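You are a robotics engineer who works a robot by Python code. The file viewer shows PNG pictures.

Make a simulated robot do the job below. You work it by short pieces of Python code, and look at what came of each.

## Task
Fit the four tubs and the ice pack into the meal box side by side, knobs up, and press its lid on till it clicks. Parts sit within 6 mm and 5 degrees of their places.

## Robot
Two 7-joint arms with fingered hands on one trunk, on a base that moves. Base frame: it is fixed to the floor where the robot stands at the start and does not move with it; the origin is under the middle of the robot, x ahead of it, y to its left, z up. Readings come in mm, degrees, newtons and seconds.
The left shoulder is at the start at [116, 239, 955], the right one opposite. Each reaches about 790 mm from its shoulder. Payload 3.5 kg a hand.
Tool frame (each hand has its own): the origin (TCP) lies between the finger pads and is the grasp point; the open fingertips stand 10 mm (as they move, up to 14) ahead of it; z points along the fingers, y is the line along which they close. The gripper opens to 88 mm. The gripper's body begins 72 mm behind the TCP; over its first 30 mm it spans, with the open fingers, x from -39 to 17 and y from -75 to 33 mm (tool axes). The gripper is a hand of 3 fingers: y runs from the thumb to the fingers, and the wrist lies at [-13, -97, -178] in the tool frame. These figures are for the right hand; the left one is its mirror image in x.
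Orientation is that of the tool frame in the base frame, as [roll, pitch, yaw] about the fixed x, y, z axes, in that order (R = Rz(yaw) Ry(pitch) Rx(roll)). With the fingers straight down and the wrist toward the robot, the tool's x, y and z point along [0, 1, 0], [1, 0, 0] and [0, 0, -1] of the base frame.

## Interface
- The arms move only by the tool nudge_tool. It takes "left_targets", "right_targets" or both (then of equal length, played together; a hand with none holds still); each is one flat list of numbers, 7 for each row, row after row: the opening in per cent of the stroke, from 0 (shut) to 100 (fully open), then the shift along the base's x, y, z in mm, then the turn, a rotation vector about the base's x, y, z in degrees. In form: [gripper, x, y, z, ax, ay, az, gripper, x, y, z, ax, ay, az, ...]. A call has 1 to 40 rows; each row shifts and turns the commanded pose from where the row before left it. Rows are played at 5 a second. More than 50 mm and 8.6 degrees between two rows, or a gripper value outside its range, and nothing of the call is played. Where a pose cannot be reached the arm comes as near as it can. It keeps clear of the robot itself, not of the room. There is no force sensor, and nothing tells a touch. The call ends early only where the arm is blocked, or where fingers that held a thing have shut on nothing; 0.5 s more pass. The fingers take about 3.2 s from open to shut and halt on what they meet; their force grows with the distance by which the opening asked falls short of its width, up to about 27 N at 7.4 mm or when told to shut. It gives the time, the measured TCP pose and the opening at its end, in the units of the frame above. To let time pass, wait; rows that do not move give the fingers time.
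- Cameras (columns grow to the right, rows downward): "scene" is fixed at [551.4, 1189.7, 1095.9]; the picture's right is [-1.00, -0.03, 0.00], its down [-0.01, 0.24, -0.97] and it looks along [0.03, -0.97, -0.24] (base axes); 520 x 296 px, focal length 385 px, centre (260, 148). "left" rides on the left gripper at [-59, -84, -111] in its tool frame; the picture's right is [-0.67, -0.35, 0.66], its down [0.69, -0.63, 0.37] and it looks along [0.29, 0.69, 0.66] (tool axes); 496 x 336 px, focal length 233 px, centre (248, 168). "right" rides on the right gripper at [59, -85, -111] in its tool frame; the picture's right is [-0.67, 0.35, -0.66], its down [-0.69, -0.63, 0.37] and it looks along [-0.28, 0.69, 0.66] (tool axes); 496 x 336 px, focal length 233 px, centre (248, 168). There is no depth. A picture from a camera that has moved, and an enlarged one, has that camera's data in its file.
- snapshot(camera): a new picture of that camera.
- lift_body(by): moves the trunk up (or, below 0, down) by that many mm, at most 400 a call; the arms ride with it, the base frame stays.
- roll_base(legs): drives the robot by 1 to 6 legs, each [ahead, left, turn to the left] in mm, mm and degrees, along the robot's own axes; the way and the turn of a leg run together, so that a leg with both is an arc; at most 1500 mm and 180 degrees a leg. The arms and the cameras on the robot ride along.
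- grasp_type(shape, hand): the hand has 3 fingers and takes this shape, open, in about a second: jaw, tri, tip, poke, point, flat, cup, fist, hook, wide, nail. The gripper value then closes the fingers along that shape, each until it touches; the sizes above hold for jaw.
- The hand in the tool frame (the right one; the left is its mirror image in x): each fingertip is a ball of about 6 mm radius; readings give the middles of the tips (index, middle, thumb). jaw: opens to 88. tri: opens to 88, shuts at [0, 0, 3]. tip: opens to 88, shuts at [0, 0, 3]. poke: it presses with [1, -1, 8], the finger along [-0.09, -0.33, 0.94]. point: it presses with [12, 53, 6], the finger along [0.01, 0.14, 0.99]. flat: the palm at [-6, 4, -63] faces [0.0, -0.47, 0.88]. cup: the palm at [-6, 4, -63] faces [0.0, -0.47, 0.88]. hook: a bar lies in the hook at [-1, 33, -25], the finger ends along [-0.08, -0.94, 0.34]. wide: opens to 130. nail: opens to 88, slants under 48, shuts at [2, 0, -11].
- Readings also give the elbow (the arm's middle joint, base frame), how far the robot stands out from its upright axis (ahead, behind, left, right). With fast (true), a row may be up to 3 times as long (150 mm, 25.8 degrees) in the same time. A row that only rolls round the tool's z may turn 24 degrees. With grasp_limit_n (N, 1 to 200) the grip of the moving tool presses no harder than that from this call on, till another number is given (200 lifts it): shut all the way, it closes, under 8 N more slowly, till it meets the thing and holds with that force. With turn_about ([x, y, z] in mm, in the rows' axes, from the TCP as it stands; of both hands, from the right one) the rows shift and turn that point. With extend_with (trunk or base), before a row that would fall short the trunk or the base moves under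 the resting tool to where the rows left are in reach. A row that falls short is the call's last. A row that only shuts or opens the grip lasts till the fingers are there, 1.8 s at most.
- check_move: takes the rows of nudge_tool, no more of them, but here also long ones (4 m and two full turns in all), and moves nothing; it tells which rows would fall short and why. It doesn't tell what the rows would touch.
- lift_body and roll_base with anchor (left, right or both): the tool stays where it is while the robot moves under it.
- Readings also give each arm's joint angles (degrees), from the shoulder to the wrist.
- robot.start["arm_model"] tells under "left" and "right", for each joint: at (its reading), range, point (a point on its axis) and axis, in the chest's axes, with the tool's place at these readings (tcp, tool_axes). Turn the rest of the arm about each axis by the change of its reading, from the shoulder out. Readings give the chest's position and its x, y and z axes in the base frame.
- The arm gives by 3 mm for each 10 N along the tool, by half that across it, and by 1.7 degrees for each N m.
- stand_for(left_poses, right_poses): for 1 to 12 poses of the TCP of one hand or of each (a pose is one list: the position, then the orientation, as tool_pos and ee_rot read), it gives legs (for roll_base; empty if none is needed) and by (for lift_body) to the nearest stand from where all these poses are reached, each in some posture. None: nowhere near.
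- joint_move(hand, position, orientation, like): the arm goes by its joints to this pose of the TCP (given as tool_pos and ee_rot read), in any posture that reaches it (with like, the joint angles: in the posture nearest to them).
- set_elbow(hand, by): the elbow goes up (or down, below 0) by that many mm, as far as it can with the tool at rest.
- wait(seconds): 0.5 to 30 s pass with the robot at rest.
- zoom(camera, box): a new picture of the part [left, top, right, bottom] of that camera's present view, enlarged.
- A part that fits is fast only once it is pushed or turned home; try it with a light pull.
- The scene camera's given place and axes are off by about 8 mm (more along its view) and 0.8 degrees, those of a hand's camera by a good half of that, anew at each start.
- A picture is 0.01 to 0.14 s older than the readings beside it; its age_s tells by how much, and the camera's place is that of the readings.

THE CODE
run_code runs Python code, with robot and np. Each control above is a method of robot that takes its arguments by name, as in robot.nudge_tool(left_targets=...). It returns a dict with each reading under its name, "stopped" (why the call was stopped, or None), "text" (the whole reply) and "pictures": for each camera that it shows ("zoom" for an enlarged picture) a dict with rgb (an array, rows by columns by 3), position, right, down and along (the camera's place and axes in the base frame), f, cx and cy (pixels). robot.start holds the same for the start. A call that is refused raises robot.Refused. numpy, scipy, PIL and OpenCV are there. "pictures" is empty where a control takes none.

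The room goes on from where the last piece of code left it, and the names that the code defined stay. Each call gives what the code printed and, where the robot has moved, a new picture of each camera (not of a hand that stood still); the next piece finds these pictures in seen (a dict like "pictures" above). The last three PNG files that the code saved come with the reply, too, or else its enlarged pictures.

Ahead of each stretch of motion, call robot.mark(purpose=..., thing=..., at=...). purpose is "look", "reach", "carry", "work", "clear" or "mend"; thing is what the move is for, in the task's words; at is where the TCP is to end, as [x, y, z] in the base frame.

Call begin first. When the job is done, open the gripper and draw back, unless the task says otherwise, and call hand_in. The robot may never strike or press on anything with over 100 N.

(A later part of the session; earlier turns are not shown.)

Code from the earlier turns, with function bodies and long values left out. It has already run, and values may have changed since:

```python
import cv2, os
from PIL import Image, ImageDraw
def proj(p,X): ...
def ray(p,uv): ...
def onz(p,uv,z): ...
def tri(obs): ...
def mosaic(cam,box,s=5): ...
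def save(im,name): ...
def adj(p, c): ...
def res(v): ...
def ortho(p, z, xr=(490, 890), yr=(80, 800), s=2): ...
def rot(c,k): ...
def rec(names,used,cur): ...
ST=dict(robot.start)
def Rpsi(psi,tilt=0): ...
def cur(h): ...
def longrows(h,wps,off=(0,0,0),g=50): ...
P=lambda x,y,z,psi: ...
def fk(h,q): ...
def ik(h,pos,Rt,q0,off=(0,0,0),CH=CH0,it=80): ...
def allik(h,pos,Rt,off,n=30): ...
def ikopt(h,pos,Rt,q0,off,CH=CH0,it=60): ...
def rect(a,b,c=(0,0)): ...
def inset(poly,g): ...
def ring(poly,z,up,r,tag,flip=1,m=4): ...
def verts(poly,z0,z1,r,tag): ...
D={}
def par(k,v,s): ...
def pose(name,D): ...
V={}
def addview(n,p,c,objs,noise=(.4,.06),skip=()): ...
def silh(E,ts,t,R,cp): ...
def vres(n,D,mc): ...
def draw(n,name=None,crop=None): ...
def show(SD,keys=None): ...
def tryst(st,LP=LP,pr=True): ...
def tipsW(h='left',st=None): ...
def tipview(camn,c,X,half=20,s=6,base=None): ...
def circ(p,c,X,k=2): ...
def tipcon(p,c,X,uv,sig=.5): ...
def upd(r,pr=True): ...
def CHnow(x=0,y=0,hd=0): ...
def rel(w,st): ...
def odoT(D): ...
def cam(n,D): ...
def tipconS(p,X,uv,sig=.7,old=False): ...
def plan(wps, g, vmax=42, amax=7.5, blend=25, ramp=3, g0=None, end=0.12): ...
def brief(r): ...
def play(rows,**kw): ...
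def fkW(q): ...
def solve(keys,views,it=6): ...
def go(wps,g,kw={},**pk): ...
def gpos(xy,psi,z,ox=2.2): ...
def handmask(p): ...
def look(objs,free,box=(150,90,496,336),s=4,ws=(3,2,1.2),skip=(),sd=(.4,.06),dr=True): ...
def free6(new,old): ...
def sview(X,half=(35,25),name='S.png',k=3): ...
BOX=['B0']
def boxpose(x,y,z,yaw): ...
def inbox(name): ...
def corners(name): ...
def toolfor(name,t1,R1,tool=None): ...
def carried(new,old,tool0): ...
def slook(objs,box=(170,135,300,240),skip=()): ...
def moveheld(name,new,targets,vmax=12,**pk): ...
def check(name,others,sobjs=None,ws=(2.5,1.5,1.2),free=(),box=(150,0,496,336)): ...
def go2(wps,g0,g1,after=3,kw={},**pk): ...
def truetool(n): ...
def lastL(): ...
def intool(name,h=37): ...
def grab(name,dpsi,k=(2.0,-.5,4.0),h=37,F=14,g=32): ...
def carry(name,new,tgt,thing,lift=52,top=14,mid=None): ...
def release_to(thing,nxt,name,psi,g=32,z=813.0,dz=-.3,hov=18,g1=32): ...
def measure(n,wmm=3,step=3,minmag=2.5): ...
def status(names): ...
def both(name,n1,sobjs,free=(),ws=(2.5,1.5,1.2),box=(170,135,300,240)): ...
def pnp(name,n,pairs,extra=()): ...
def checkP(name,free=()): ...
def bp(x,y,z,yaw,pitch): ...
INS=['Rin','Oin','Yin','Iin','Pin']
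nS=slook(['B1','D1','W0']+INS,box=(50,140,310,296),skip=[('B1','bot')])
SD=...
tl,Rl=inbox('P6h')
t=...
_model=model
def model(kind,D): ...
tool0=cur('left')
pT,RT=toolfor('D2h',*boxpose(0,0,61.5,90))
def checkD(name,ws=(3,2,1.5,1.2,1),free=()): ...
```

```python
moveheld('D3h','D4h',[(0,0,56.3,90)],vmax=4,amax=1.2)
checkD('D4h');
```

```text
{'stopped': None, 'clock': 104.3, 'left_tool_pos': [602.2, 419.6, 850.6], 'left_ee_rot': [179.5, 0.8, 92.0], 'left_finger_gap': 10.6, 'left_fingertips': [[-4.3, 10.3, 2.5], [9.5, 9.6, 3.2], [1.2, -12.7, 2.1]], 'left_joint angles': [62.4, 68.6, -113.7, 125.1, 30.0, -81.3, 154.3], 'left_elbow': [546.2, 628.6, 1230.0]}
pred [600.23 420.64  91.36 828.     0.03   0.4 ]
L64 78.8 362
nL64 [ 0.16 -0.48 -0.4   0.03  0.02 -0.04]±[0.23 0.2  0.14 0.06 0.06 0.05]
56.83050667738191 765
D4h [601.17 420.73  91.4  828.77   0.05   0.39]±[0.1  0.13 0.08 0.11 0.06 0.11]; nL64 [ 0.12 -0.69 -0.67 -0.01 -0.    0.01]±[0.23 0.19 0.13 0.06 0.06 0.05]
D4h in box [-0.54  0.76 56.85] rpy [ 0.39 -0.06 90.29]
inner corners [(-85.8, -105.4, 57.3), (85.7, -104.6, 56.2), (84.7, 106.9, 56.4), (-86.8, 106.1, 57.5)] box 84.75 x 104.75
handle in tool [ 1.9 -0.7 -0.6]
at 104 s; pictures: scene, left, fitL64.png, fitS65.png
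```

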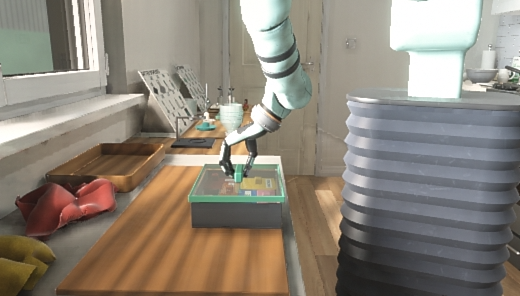

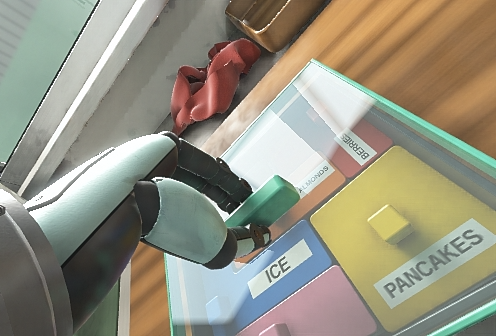

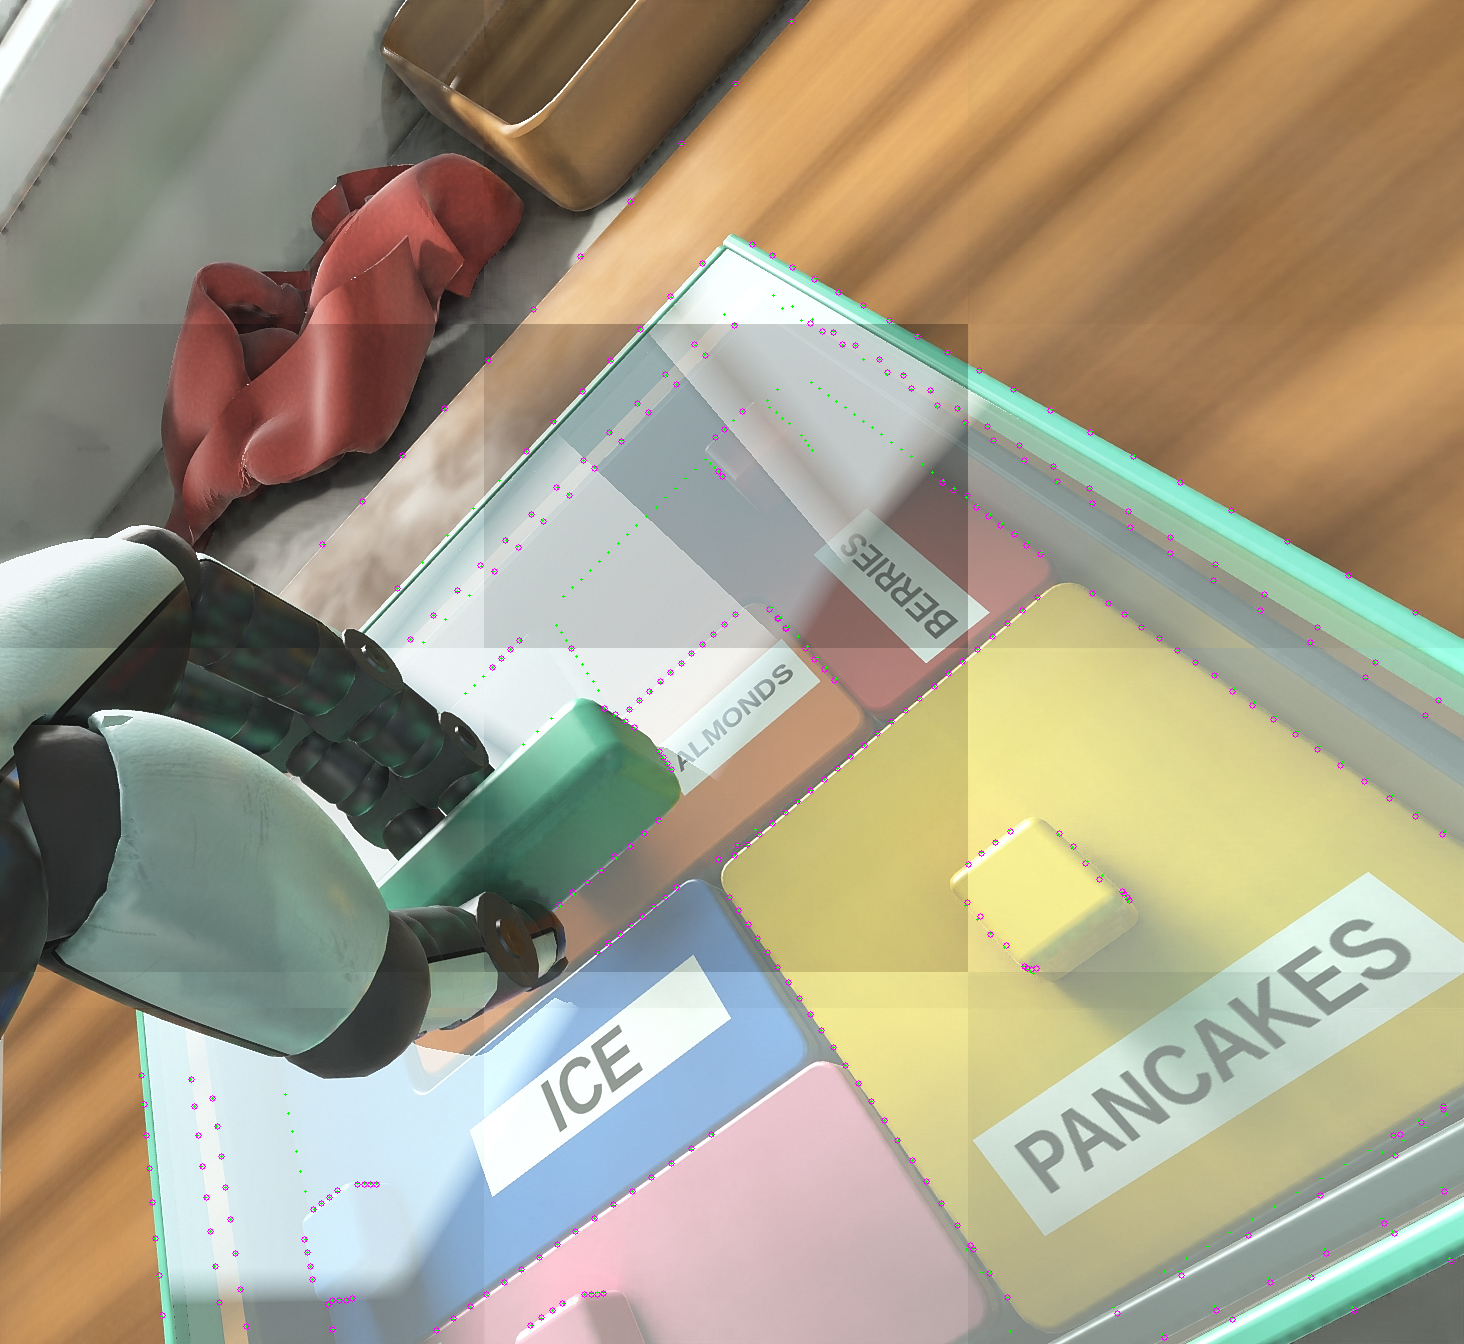

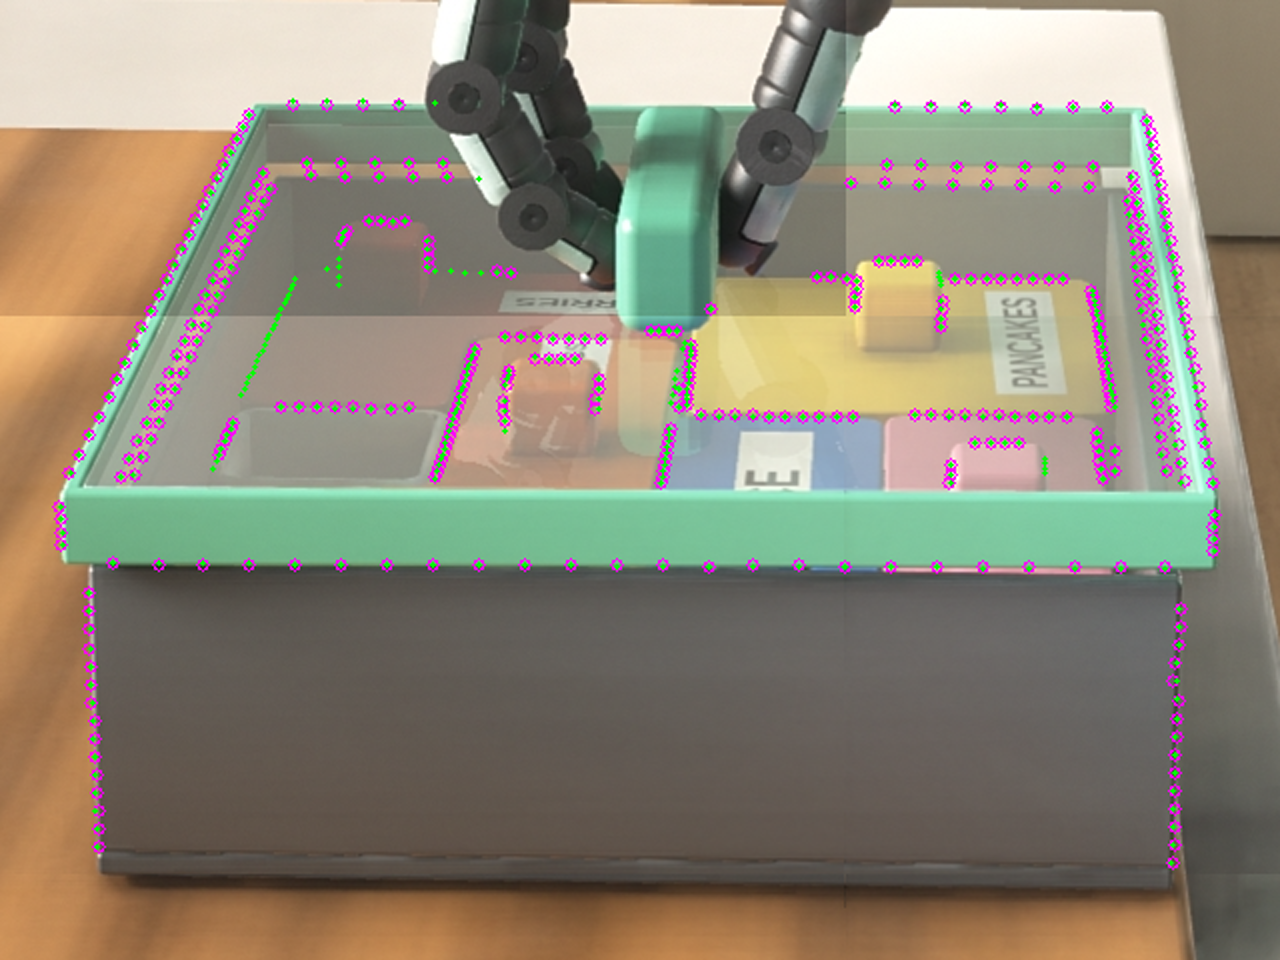

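```python
moveheld('D4h','D5h',[(0,0,55.3,90),(0,0,50.8,90)],vmax=2.5,amax=1.2)
checkD('D5h',ws=(2,1.5,1.2,1));
```

```text
{'stopped': None, 'clock': 106.1, 'left_tool_pos': [604.4, 419.3, 844.6], 'left_ee_rot': [178.7, 0.9, 91.6], 'left_finger_gap': 10.6, 'left_fingertips': [[-4.3, 10.3, 2.5], [9.5, 9.6, 3.2], [1.2, -12.7, 2.1]], 'left_joint angles': [58.3, 68.5, -109.9, 123.8, 28.3, -81.5, 152.4], 'left_elbow': [538.6, 637.3, 1219.6]}
pred [603.68 420.41  91.01 822.76  -0.03  -0.41]
L66 59.9 280
nL66 [-0.6  -0.14 -0.63  0.01 -0.01 -0.02]±[0.24 0.21 0.18 0.06 0.07 0.05]
47.625300491214965 644
D5h [602.73 419.77  91.01 821.87   0.13   0.21]±[0.12 0.15 0.1  0.14 0.07 0.12]; nL66 [-0.59 -0.21 -0.84 -0.   -0.02  0.  ]±[0.23 0.2  0.15 0.06 0.06 0.05]
D5h in box [ 1.   -0.23 49.95] rpy [ 0.2  -0.14 89.89]
inner corners [(-84.9, -105.8, 50.0), (86.6, -106.1, 49.4), (86.9, 105.4, 49.9), (-84.6, 105.7, 50.5)] box 84.75 x 104.75
handle in tool [ 0.4 -1.3  0.7]
at 106 s; pictures: scene, left, fitL66.png, fitS67.png
```

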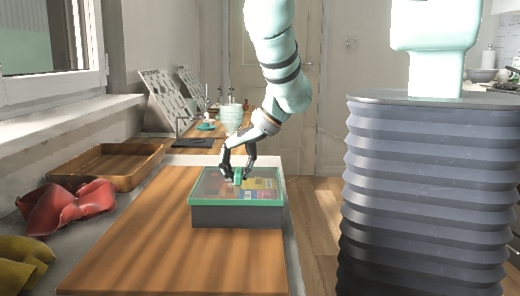

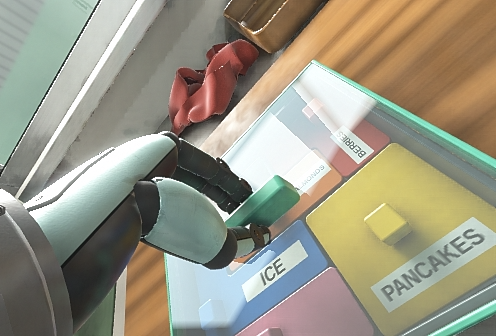

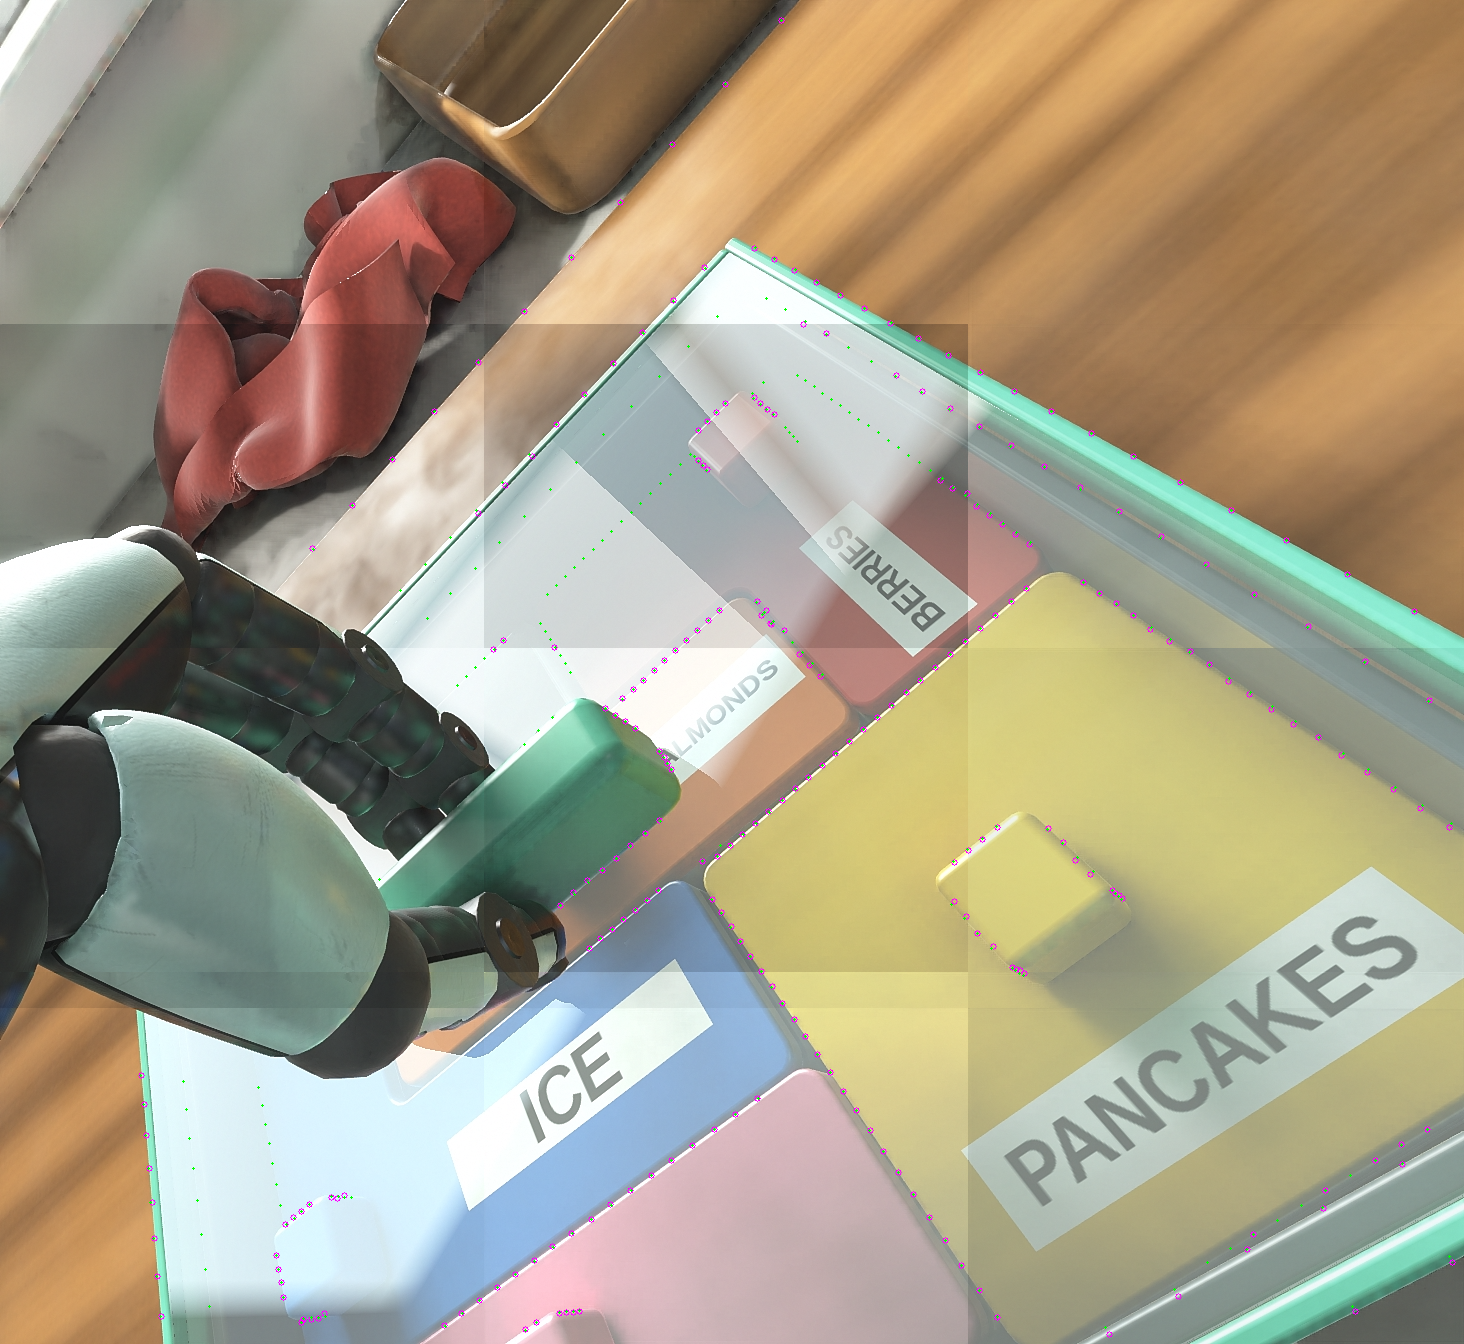

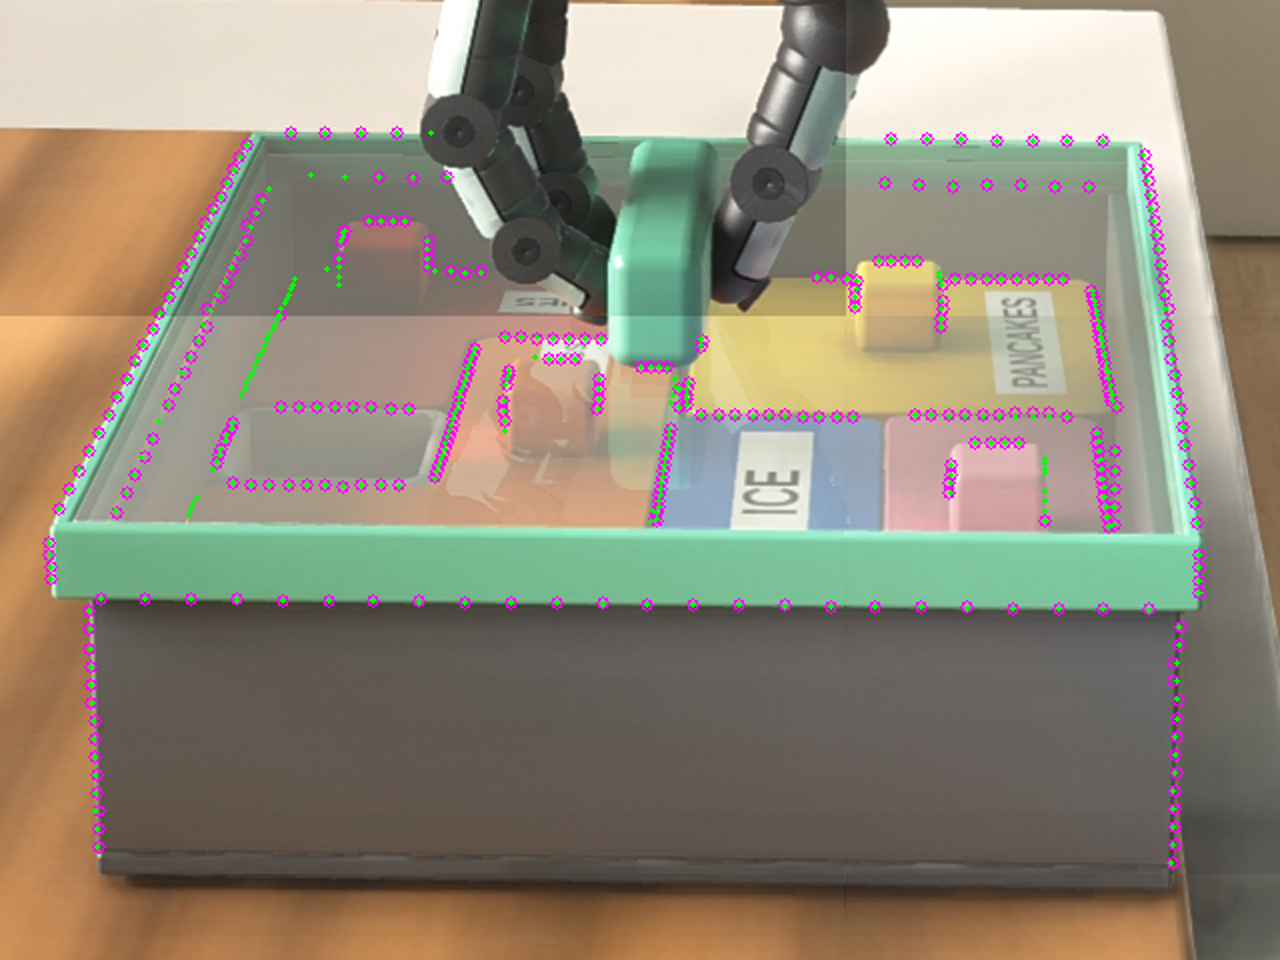

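```python
p0,_=cur('left');robot.mark(purpose='work',thing='lid, pressed home',at=[float(x) for x in p0+[-.8,0,-5]])
ZC=[p0[2]]
def zmove(dz,n,dx=0,g=0,**kw):
    ZC[0]+=dz;play([[g,dx if i==0 else 0,0,dz/n,0,0,0] for i in range(n)],**kw);print('commanded z',round(ZC[0],1),'lag',round(ST['left_tool_pos'][2]-ZC[0],1))
zmove(-11,8,dx=-.8)
t,_=boxpose(0,0,47,0);par('D6h',[t[0],t[1],91.1,t[2],0,0],[3,3,3,3,3,3])
checkD('D6h',ws=(3,2,1.5,1.2,1));
```

```text
{'stopped': None, 'clock': 108.2, 'left_tool_pos': [603.2, 418.0, 839.7], 'left_ee_rot': [178.8, 1.0, 91.7], 'left_finger_gap': 10.7, 'left_fingertips': [[-7.2, 10.2, 3.6], [9.5, 10.5, 2.4], [1.2, -12.7, 2.1]], 'left_joint angles': [57.6, 68.0, -109.7, 122.8, 27.9, -80.8, 152.3], 'left_elbow': [539.8, 631.8, 1218.6]}
commanded z 833.6 lag 6.1
L68 73.2 304
nL68 [ 0.41 -0.11  0.26 -0.05  0.03 -0.05]±[0.23 0.21 0.18 0.06 0.07 0.05]
53.29619663897316 649
D6h [601.55 419.79  90.46 817.88   0.08   0.17]±[0.11 0.14 0.09 0.13 0.07 0.13]; nL68 [ 0.45 -0.05  0.22 -0.02  0.05 -0.04]±[0.22 0.19 0.14 0.06 0.06 0.05]
D6h in box [-0.18 -0.19 45.96] rpy [ 0.16 -0.08 89.34]
inner corners [(-87.1, -104.9, 46.1), (84.4, -106.9, 45.6), (86.8, 104.6, 45.9), (-84.7, 106.5, 46.4)] box 84.75 x 104.75
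handle in tool [ 2.1 -1.4 -1.8]
at 108 s; pictures: scene, left, fitL68.png, fitS69.png
```

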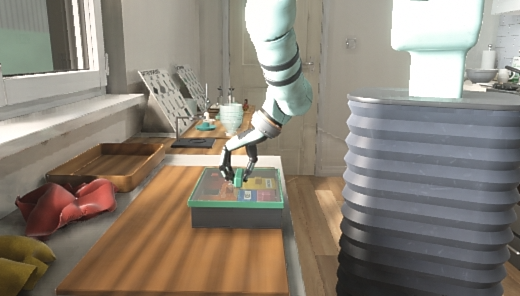

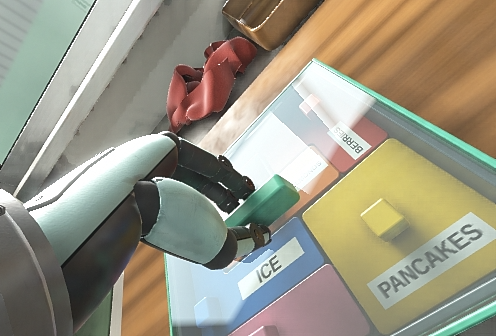

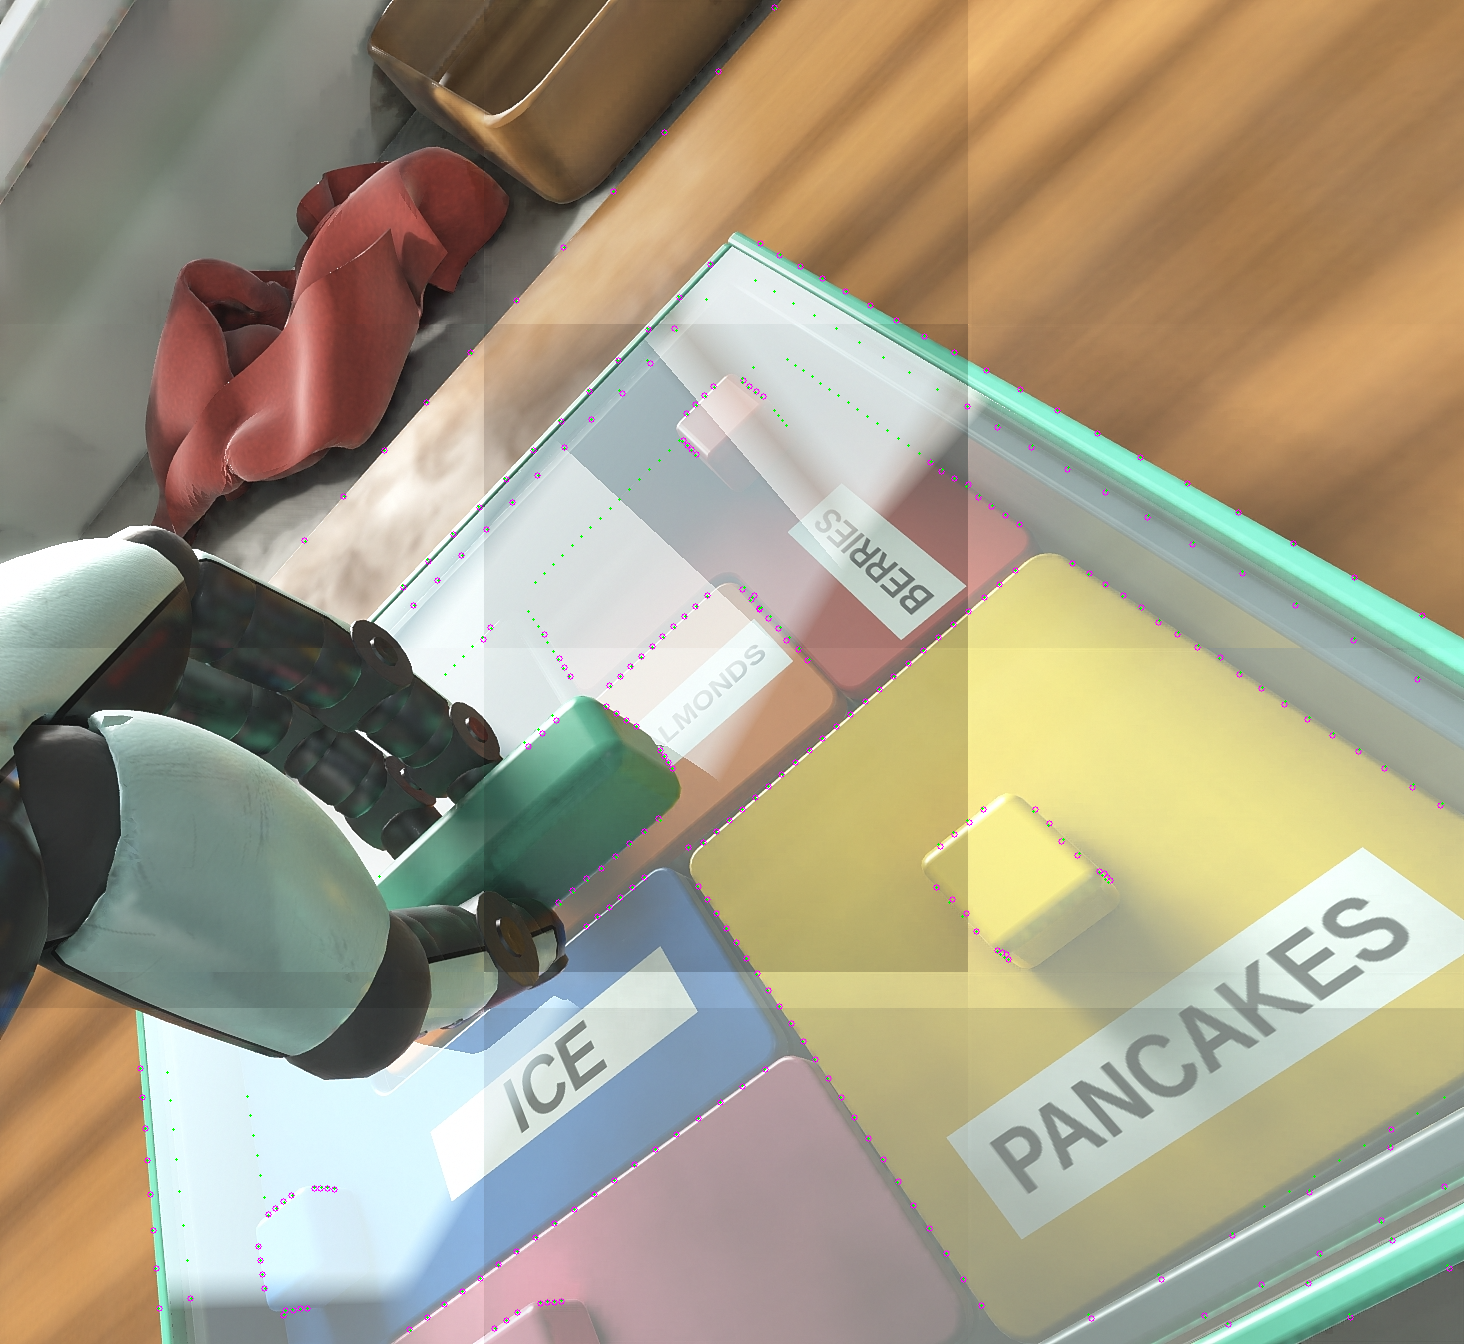

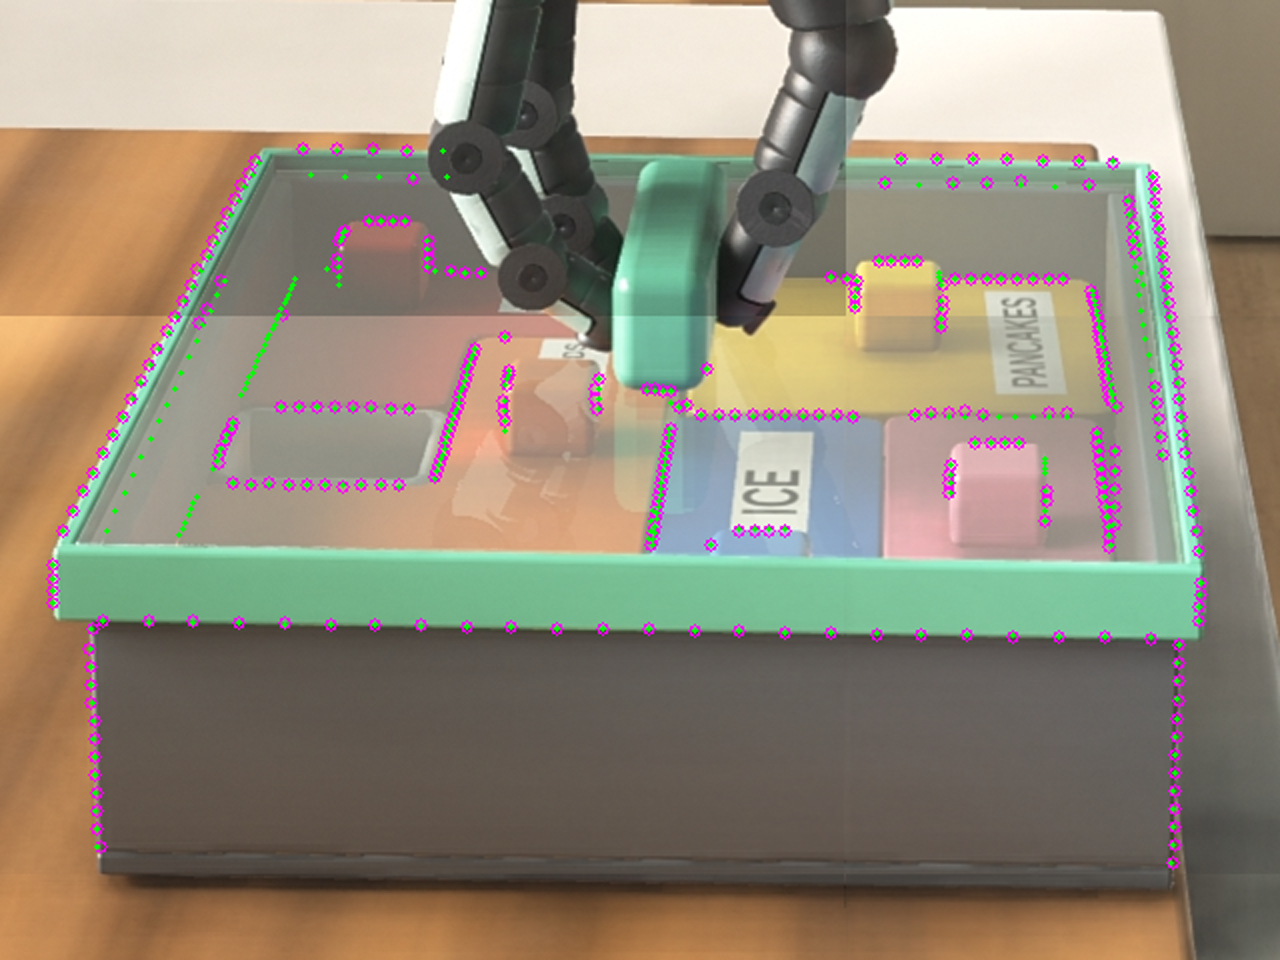

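```python
zmove(-4,4)
par('D7h',D['D6h'],[3,3,3,3,3,3]);checkD('D7h',ws=(2,1.5,1.2,1));
```

```text
{'stopped': None, 'clock': 109.3, 'left_tool_pos': [603.2, 417.9, 839.6], 'left_ee_rot': [178.9, 1.1, 91.7], 'left_finger_gap': 10.7, 'left_fingertips': [[-7.2, 10.2, 3.6], [9.5, 10.5, 2.4], [1.2, -12.7, 2.1]], 'left_joint angles': [57.5, 68.0, -109.6, 122.6, 27.7, -80.5, 152.1], 'left_elbow': [539.8, 631.8, 1218.6]}
commanded z 829.6 lag 10.0
L70 56.1 312
nL70 [ 0.4  -0.1   0.31 -0.01  0.04 -0.05]±[0.22 0.19 0.14 0.06 0.06 0.05]
54.273908045816476 650
D7h [601.56 419.79  90.45 817.88   0.08   0.17]±[0.11 0.14 0.09 0.13 0.07 0.13]; nL70 [ 0.38 -0.17  0.28 -0.02  0.05 -0.04]±[0.22 0.19 0.14 0.06 0.06 0.05]
D7h in box [-0.17 -0.18 45.96] rpy [ 0.17 -0.08 89.34]
inner corners [(-87.1, -104.9, 46.1), (84.4, -106.9, 45.6), (86.8, 104.6, 45.9), (-84.7, 106.5, 46.4)] box 84.75 x 104.75
handle in tool [ 2.2 -1.6 -1.8]
at 109 s; pictures: scene, fitL70.png, fitS71.png
```

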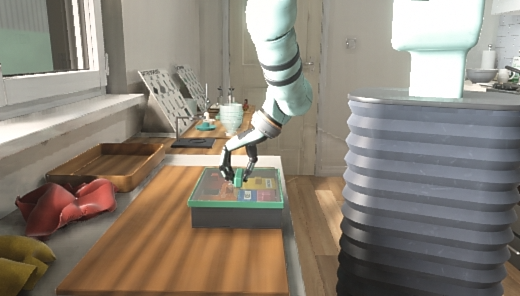

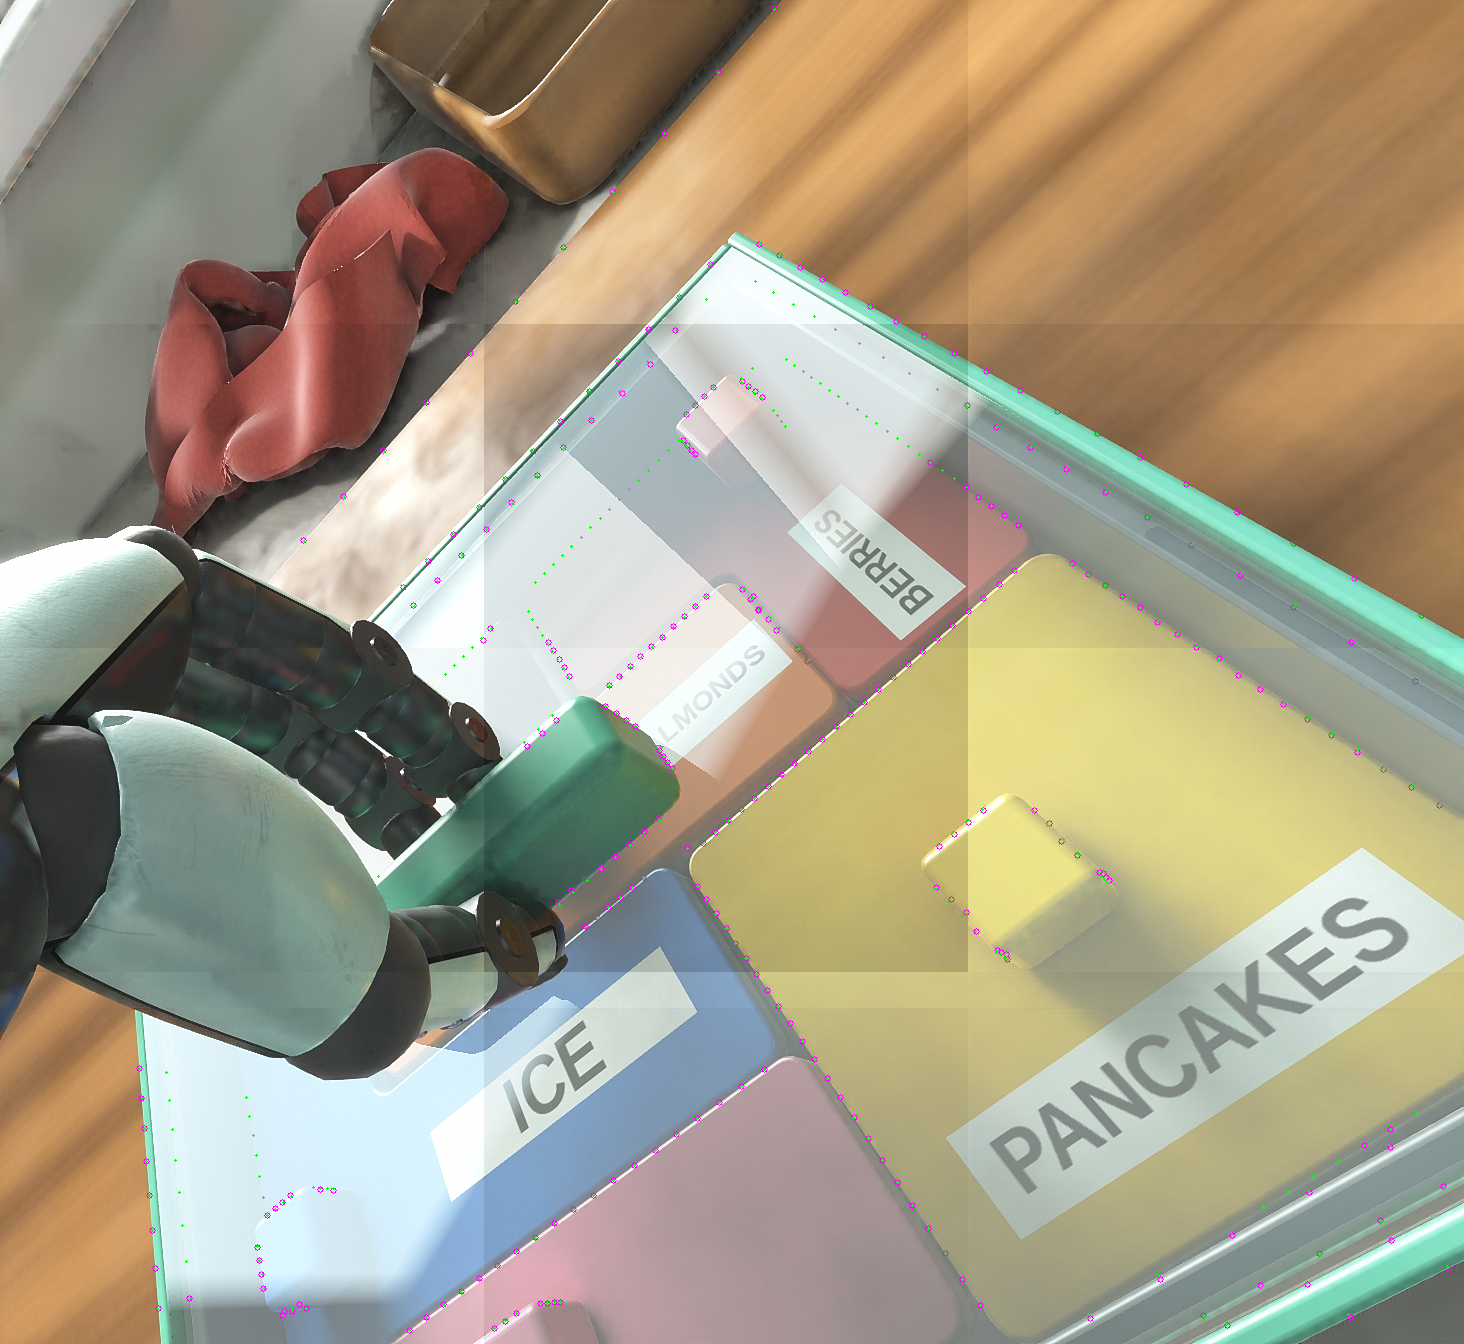

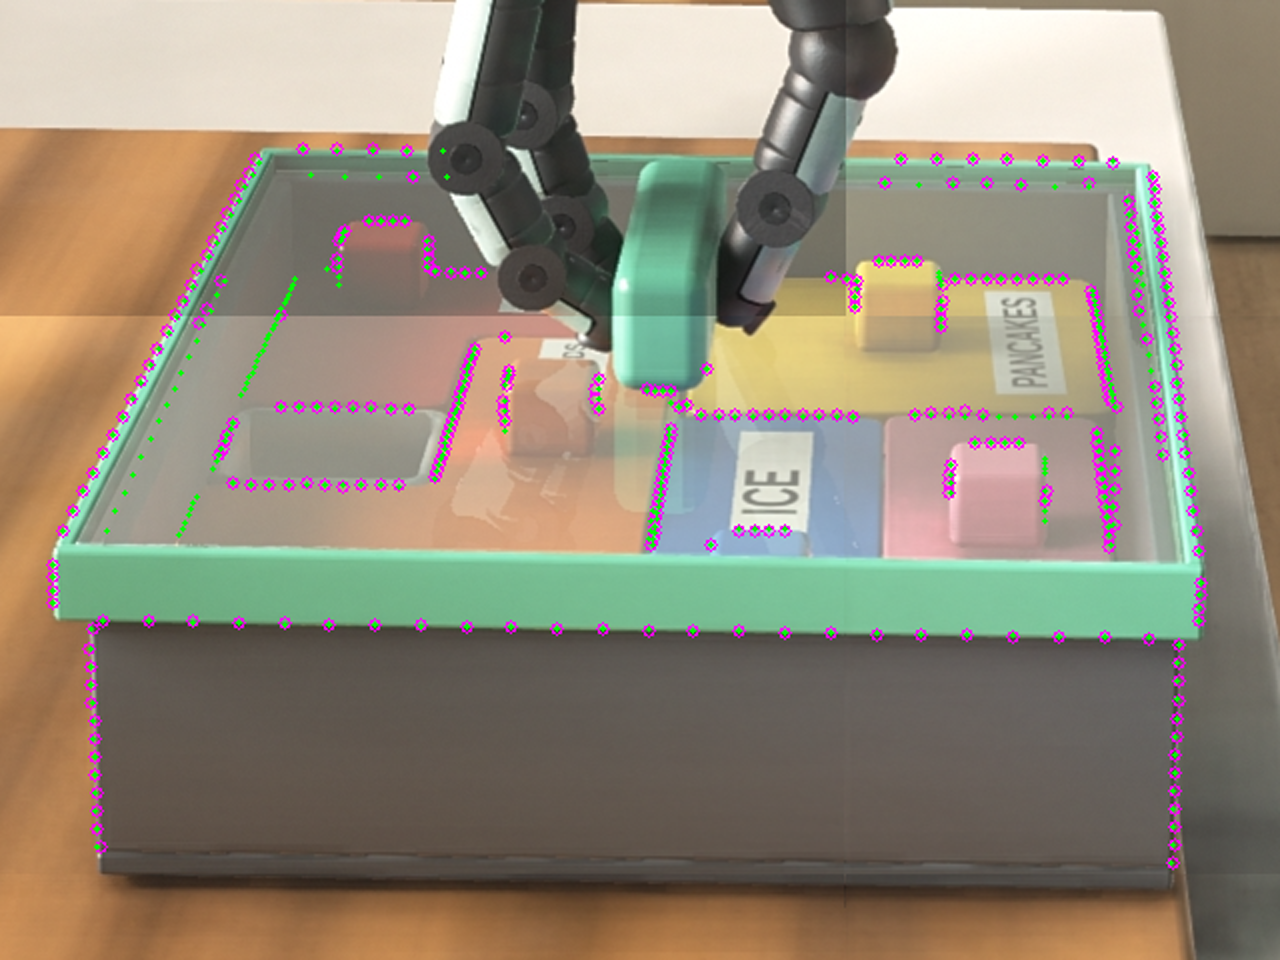

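```python
robot.mark(purpose='work',thing='lid, light pull to check that it holds',at=[603,418,843])
z0=ST['left_tool_pos'][2]
zmove(3,2)
if ST['left_tool_pos'][2]-z0<.5:
    zmove(10,6)
par('D8h',D['D7h'],[3,3,3,3,3,3]);free6('B2h','B1')
n2=slook(['D8h','B2h','W0']+INS,skip=INS)
for w in(4,3,2,1.5,1):measure(n2,w);SD,_,_=solve(['D8h','B2h'],[n2],it=8)
show(SD);print(D['D7h'],D['zb'])
a=V['S71']['p']['rgb'][120:600,80:720];b=V[n2]['p']['rgb'][120:600,80:720]
save(np.hstack([a,b]),'cmp.png');save(cv2.resize(np.clip(cv2.absdiff(a,b).astype(int)*4,0,255).astype(np.uint8),None,fx=2,fy=2),'diff.png')
```

```text
{'stopped': None, 'clock': 109.9, 'left_tool_pos': [603.3, 417.9, 839.6], 'left_ee_rot': [178.9, 0.9, 91.7], 'left_finger_gap': 10.7, 'left_fingertips': [[-7.2, 10.2, 3.6], [9.5, 10.5, 2.4], [1.2, -12.7, 2.1]], 'left_joint angles': [57.5, 68.1, -109.5, 122.8, 27.9, -80.6, 152.0], 'left_elbow': [539.8, 631.8, 1218.6]}
commanded z 832.6 lag 7.0
{'stopped': None, 'clock': 111.2, 'left_tool_pos': [602.5, 418.3, 839.9], 'left_ee_rot': [178.9, 0.9, 91.7], 'left_finger_gap': 10.1, 'left_fingertips': [[-7.2, 10.2, 3.6], [9.5, 10.5, 2.4], [-0.3, -12.0, 1.8]], 'left_joint angles': [57.1, 68.4, -109.1, 123.7, 28.0, -81.7, 152.3], 'left_elbow': [535.5, 639.2, 1215.8]}
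commanded z 842.6 lag -2.7
D8h [601.46 420.48  90.5  818.24   0.05   0.02]±[0.14 0.99 0.1  0.34 0.09 0.15]; B2h [601.47 419.06   1.13 771.93  -0.38  -0.06]±[0.24 1.07 0.13 0.43 0.15 0.2 ]
[601.55836891 419.78868575  90.45368759 817.8823323    0.0761681    0.16829092] [771.91985963]
at 111 s; pictures: scene, right, cmp.png, diff.png
```

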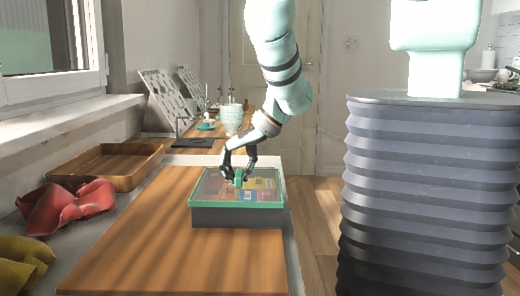

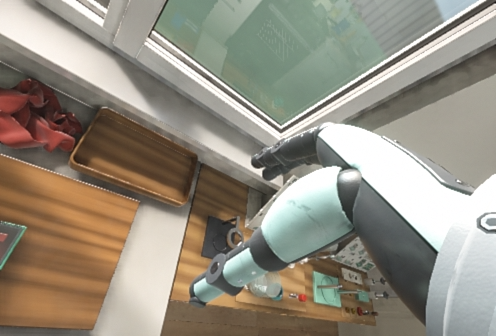

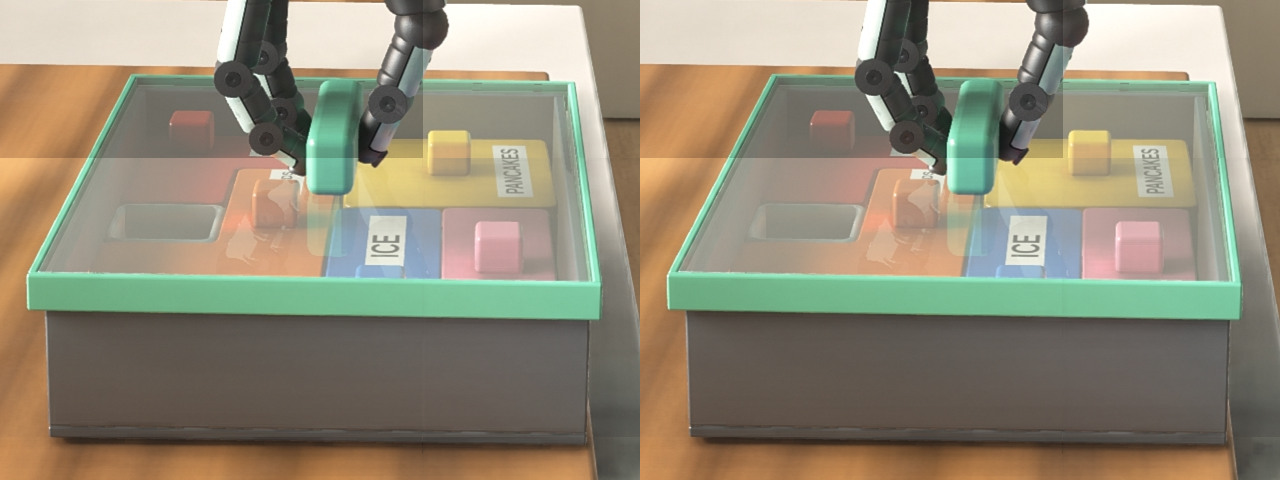

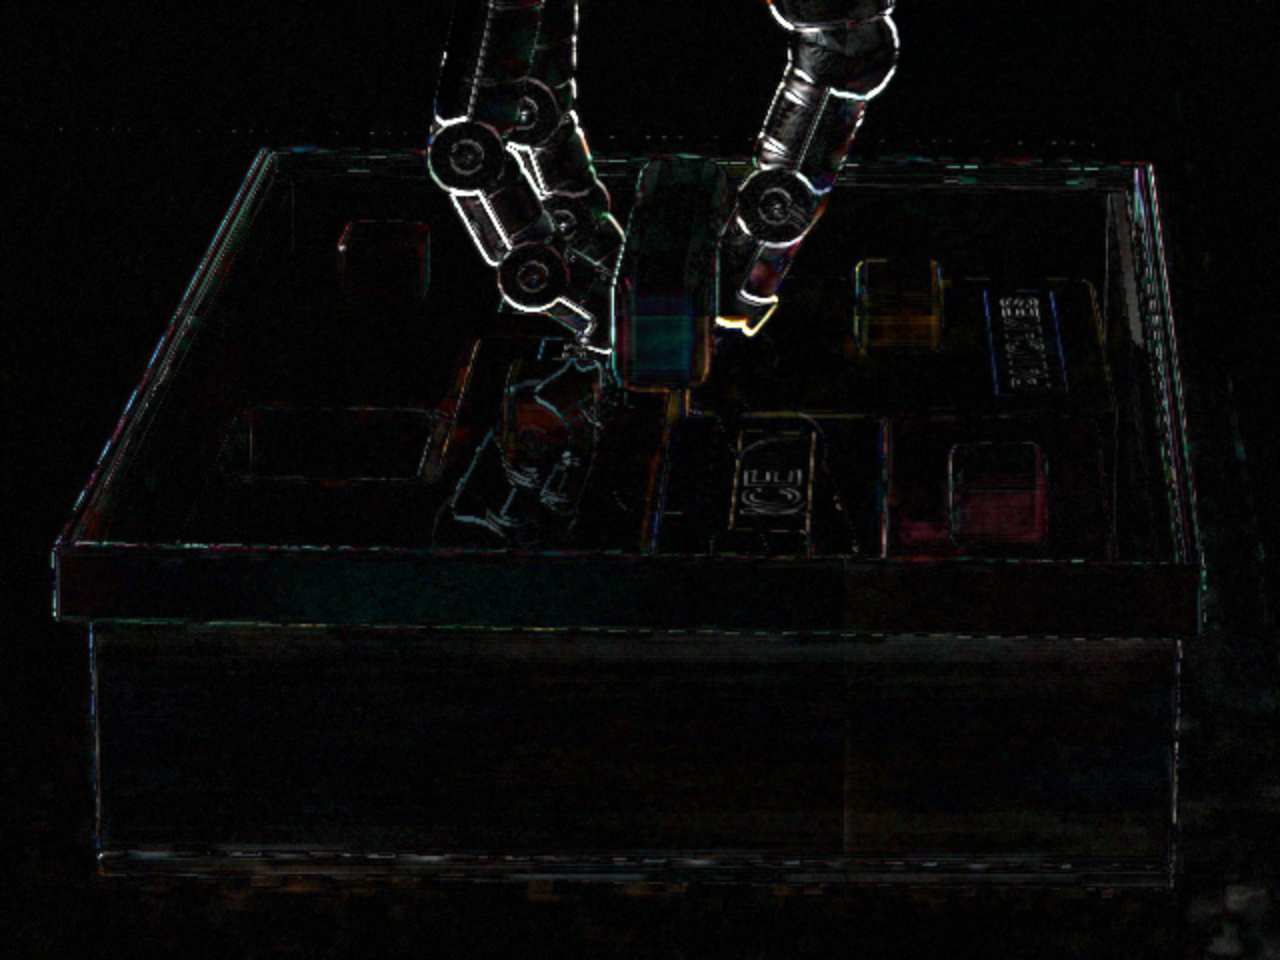

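```python
zmove(2.2,3)
par('D9h',D['D8h'],[3,3,3,3,3,3]);free6('B3h','B1')
n2=slook(['D9h','B3h','W0']+INS,skip=INS)
for w in(4,3,2,1.5,1):measure(n2,w);SD,_,_=solve(['D9h','B3h'],[n2],it=8)
show(SD)
b=V[n2]['p']['rgb'][120:600,80:720]
save(np.hstack([a,b]),'cmp.png');save(cv2.resize(np.clip(cv2.absdiff(a,b).astype(int)*4,0,255).astype(np.uint8),None,fx=2,fy=2),'diff.png')
```

```text
{'stopped': None, 'clock': 112.2, 'left_tool_pos': [604.2, 418.7, 841.0], 'left_ee_rot': [178.9, 0.9, 91.7], 'left_finger_gap': 10.2, 'left_fingertips': [[-7.2, 10.2, 3.6], [10.0, 10.6, 4.0], [-0.3, -12.0, 1.8]], 'left_joint angles': [57.2, 68.5, -109.0, 123.7, 28.1, -81.8, 152.2], 'left_elbow': [538.2, 639.7, 1214.3]}
commanded z 844.8 lag -3.8
D9h [601.88 419.88  90.65 818.77  -0.23   0.04]±[0.14 1.   0.11 0.34 0.09 0.15]; B3h [601.86 418.57   1.28 772.59  -0.64  -0.06]±[0.24 1.12 0.13 0.45 0.15 0.2 ]
at 112 s; pictures: scene, cmp.png, diff.png
```

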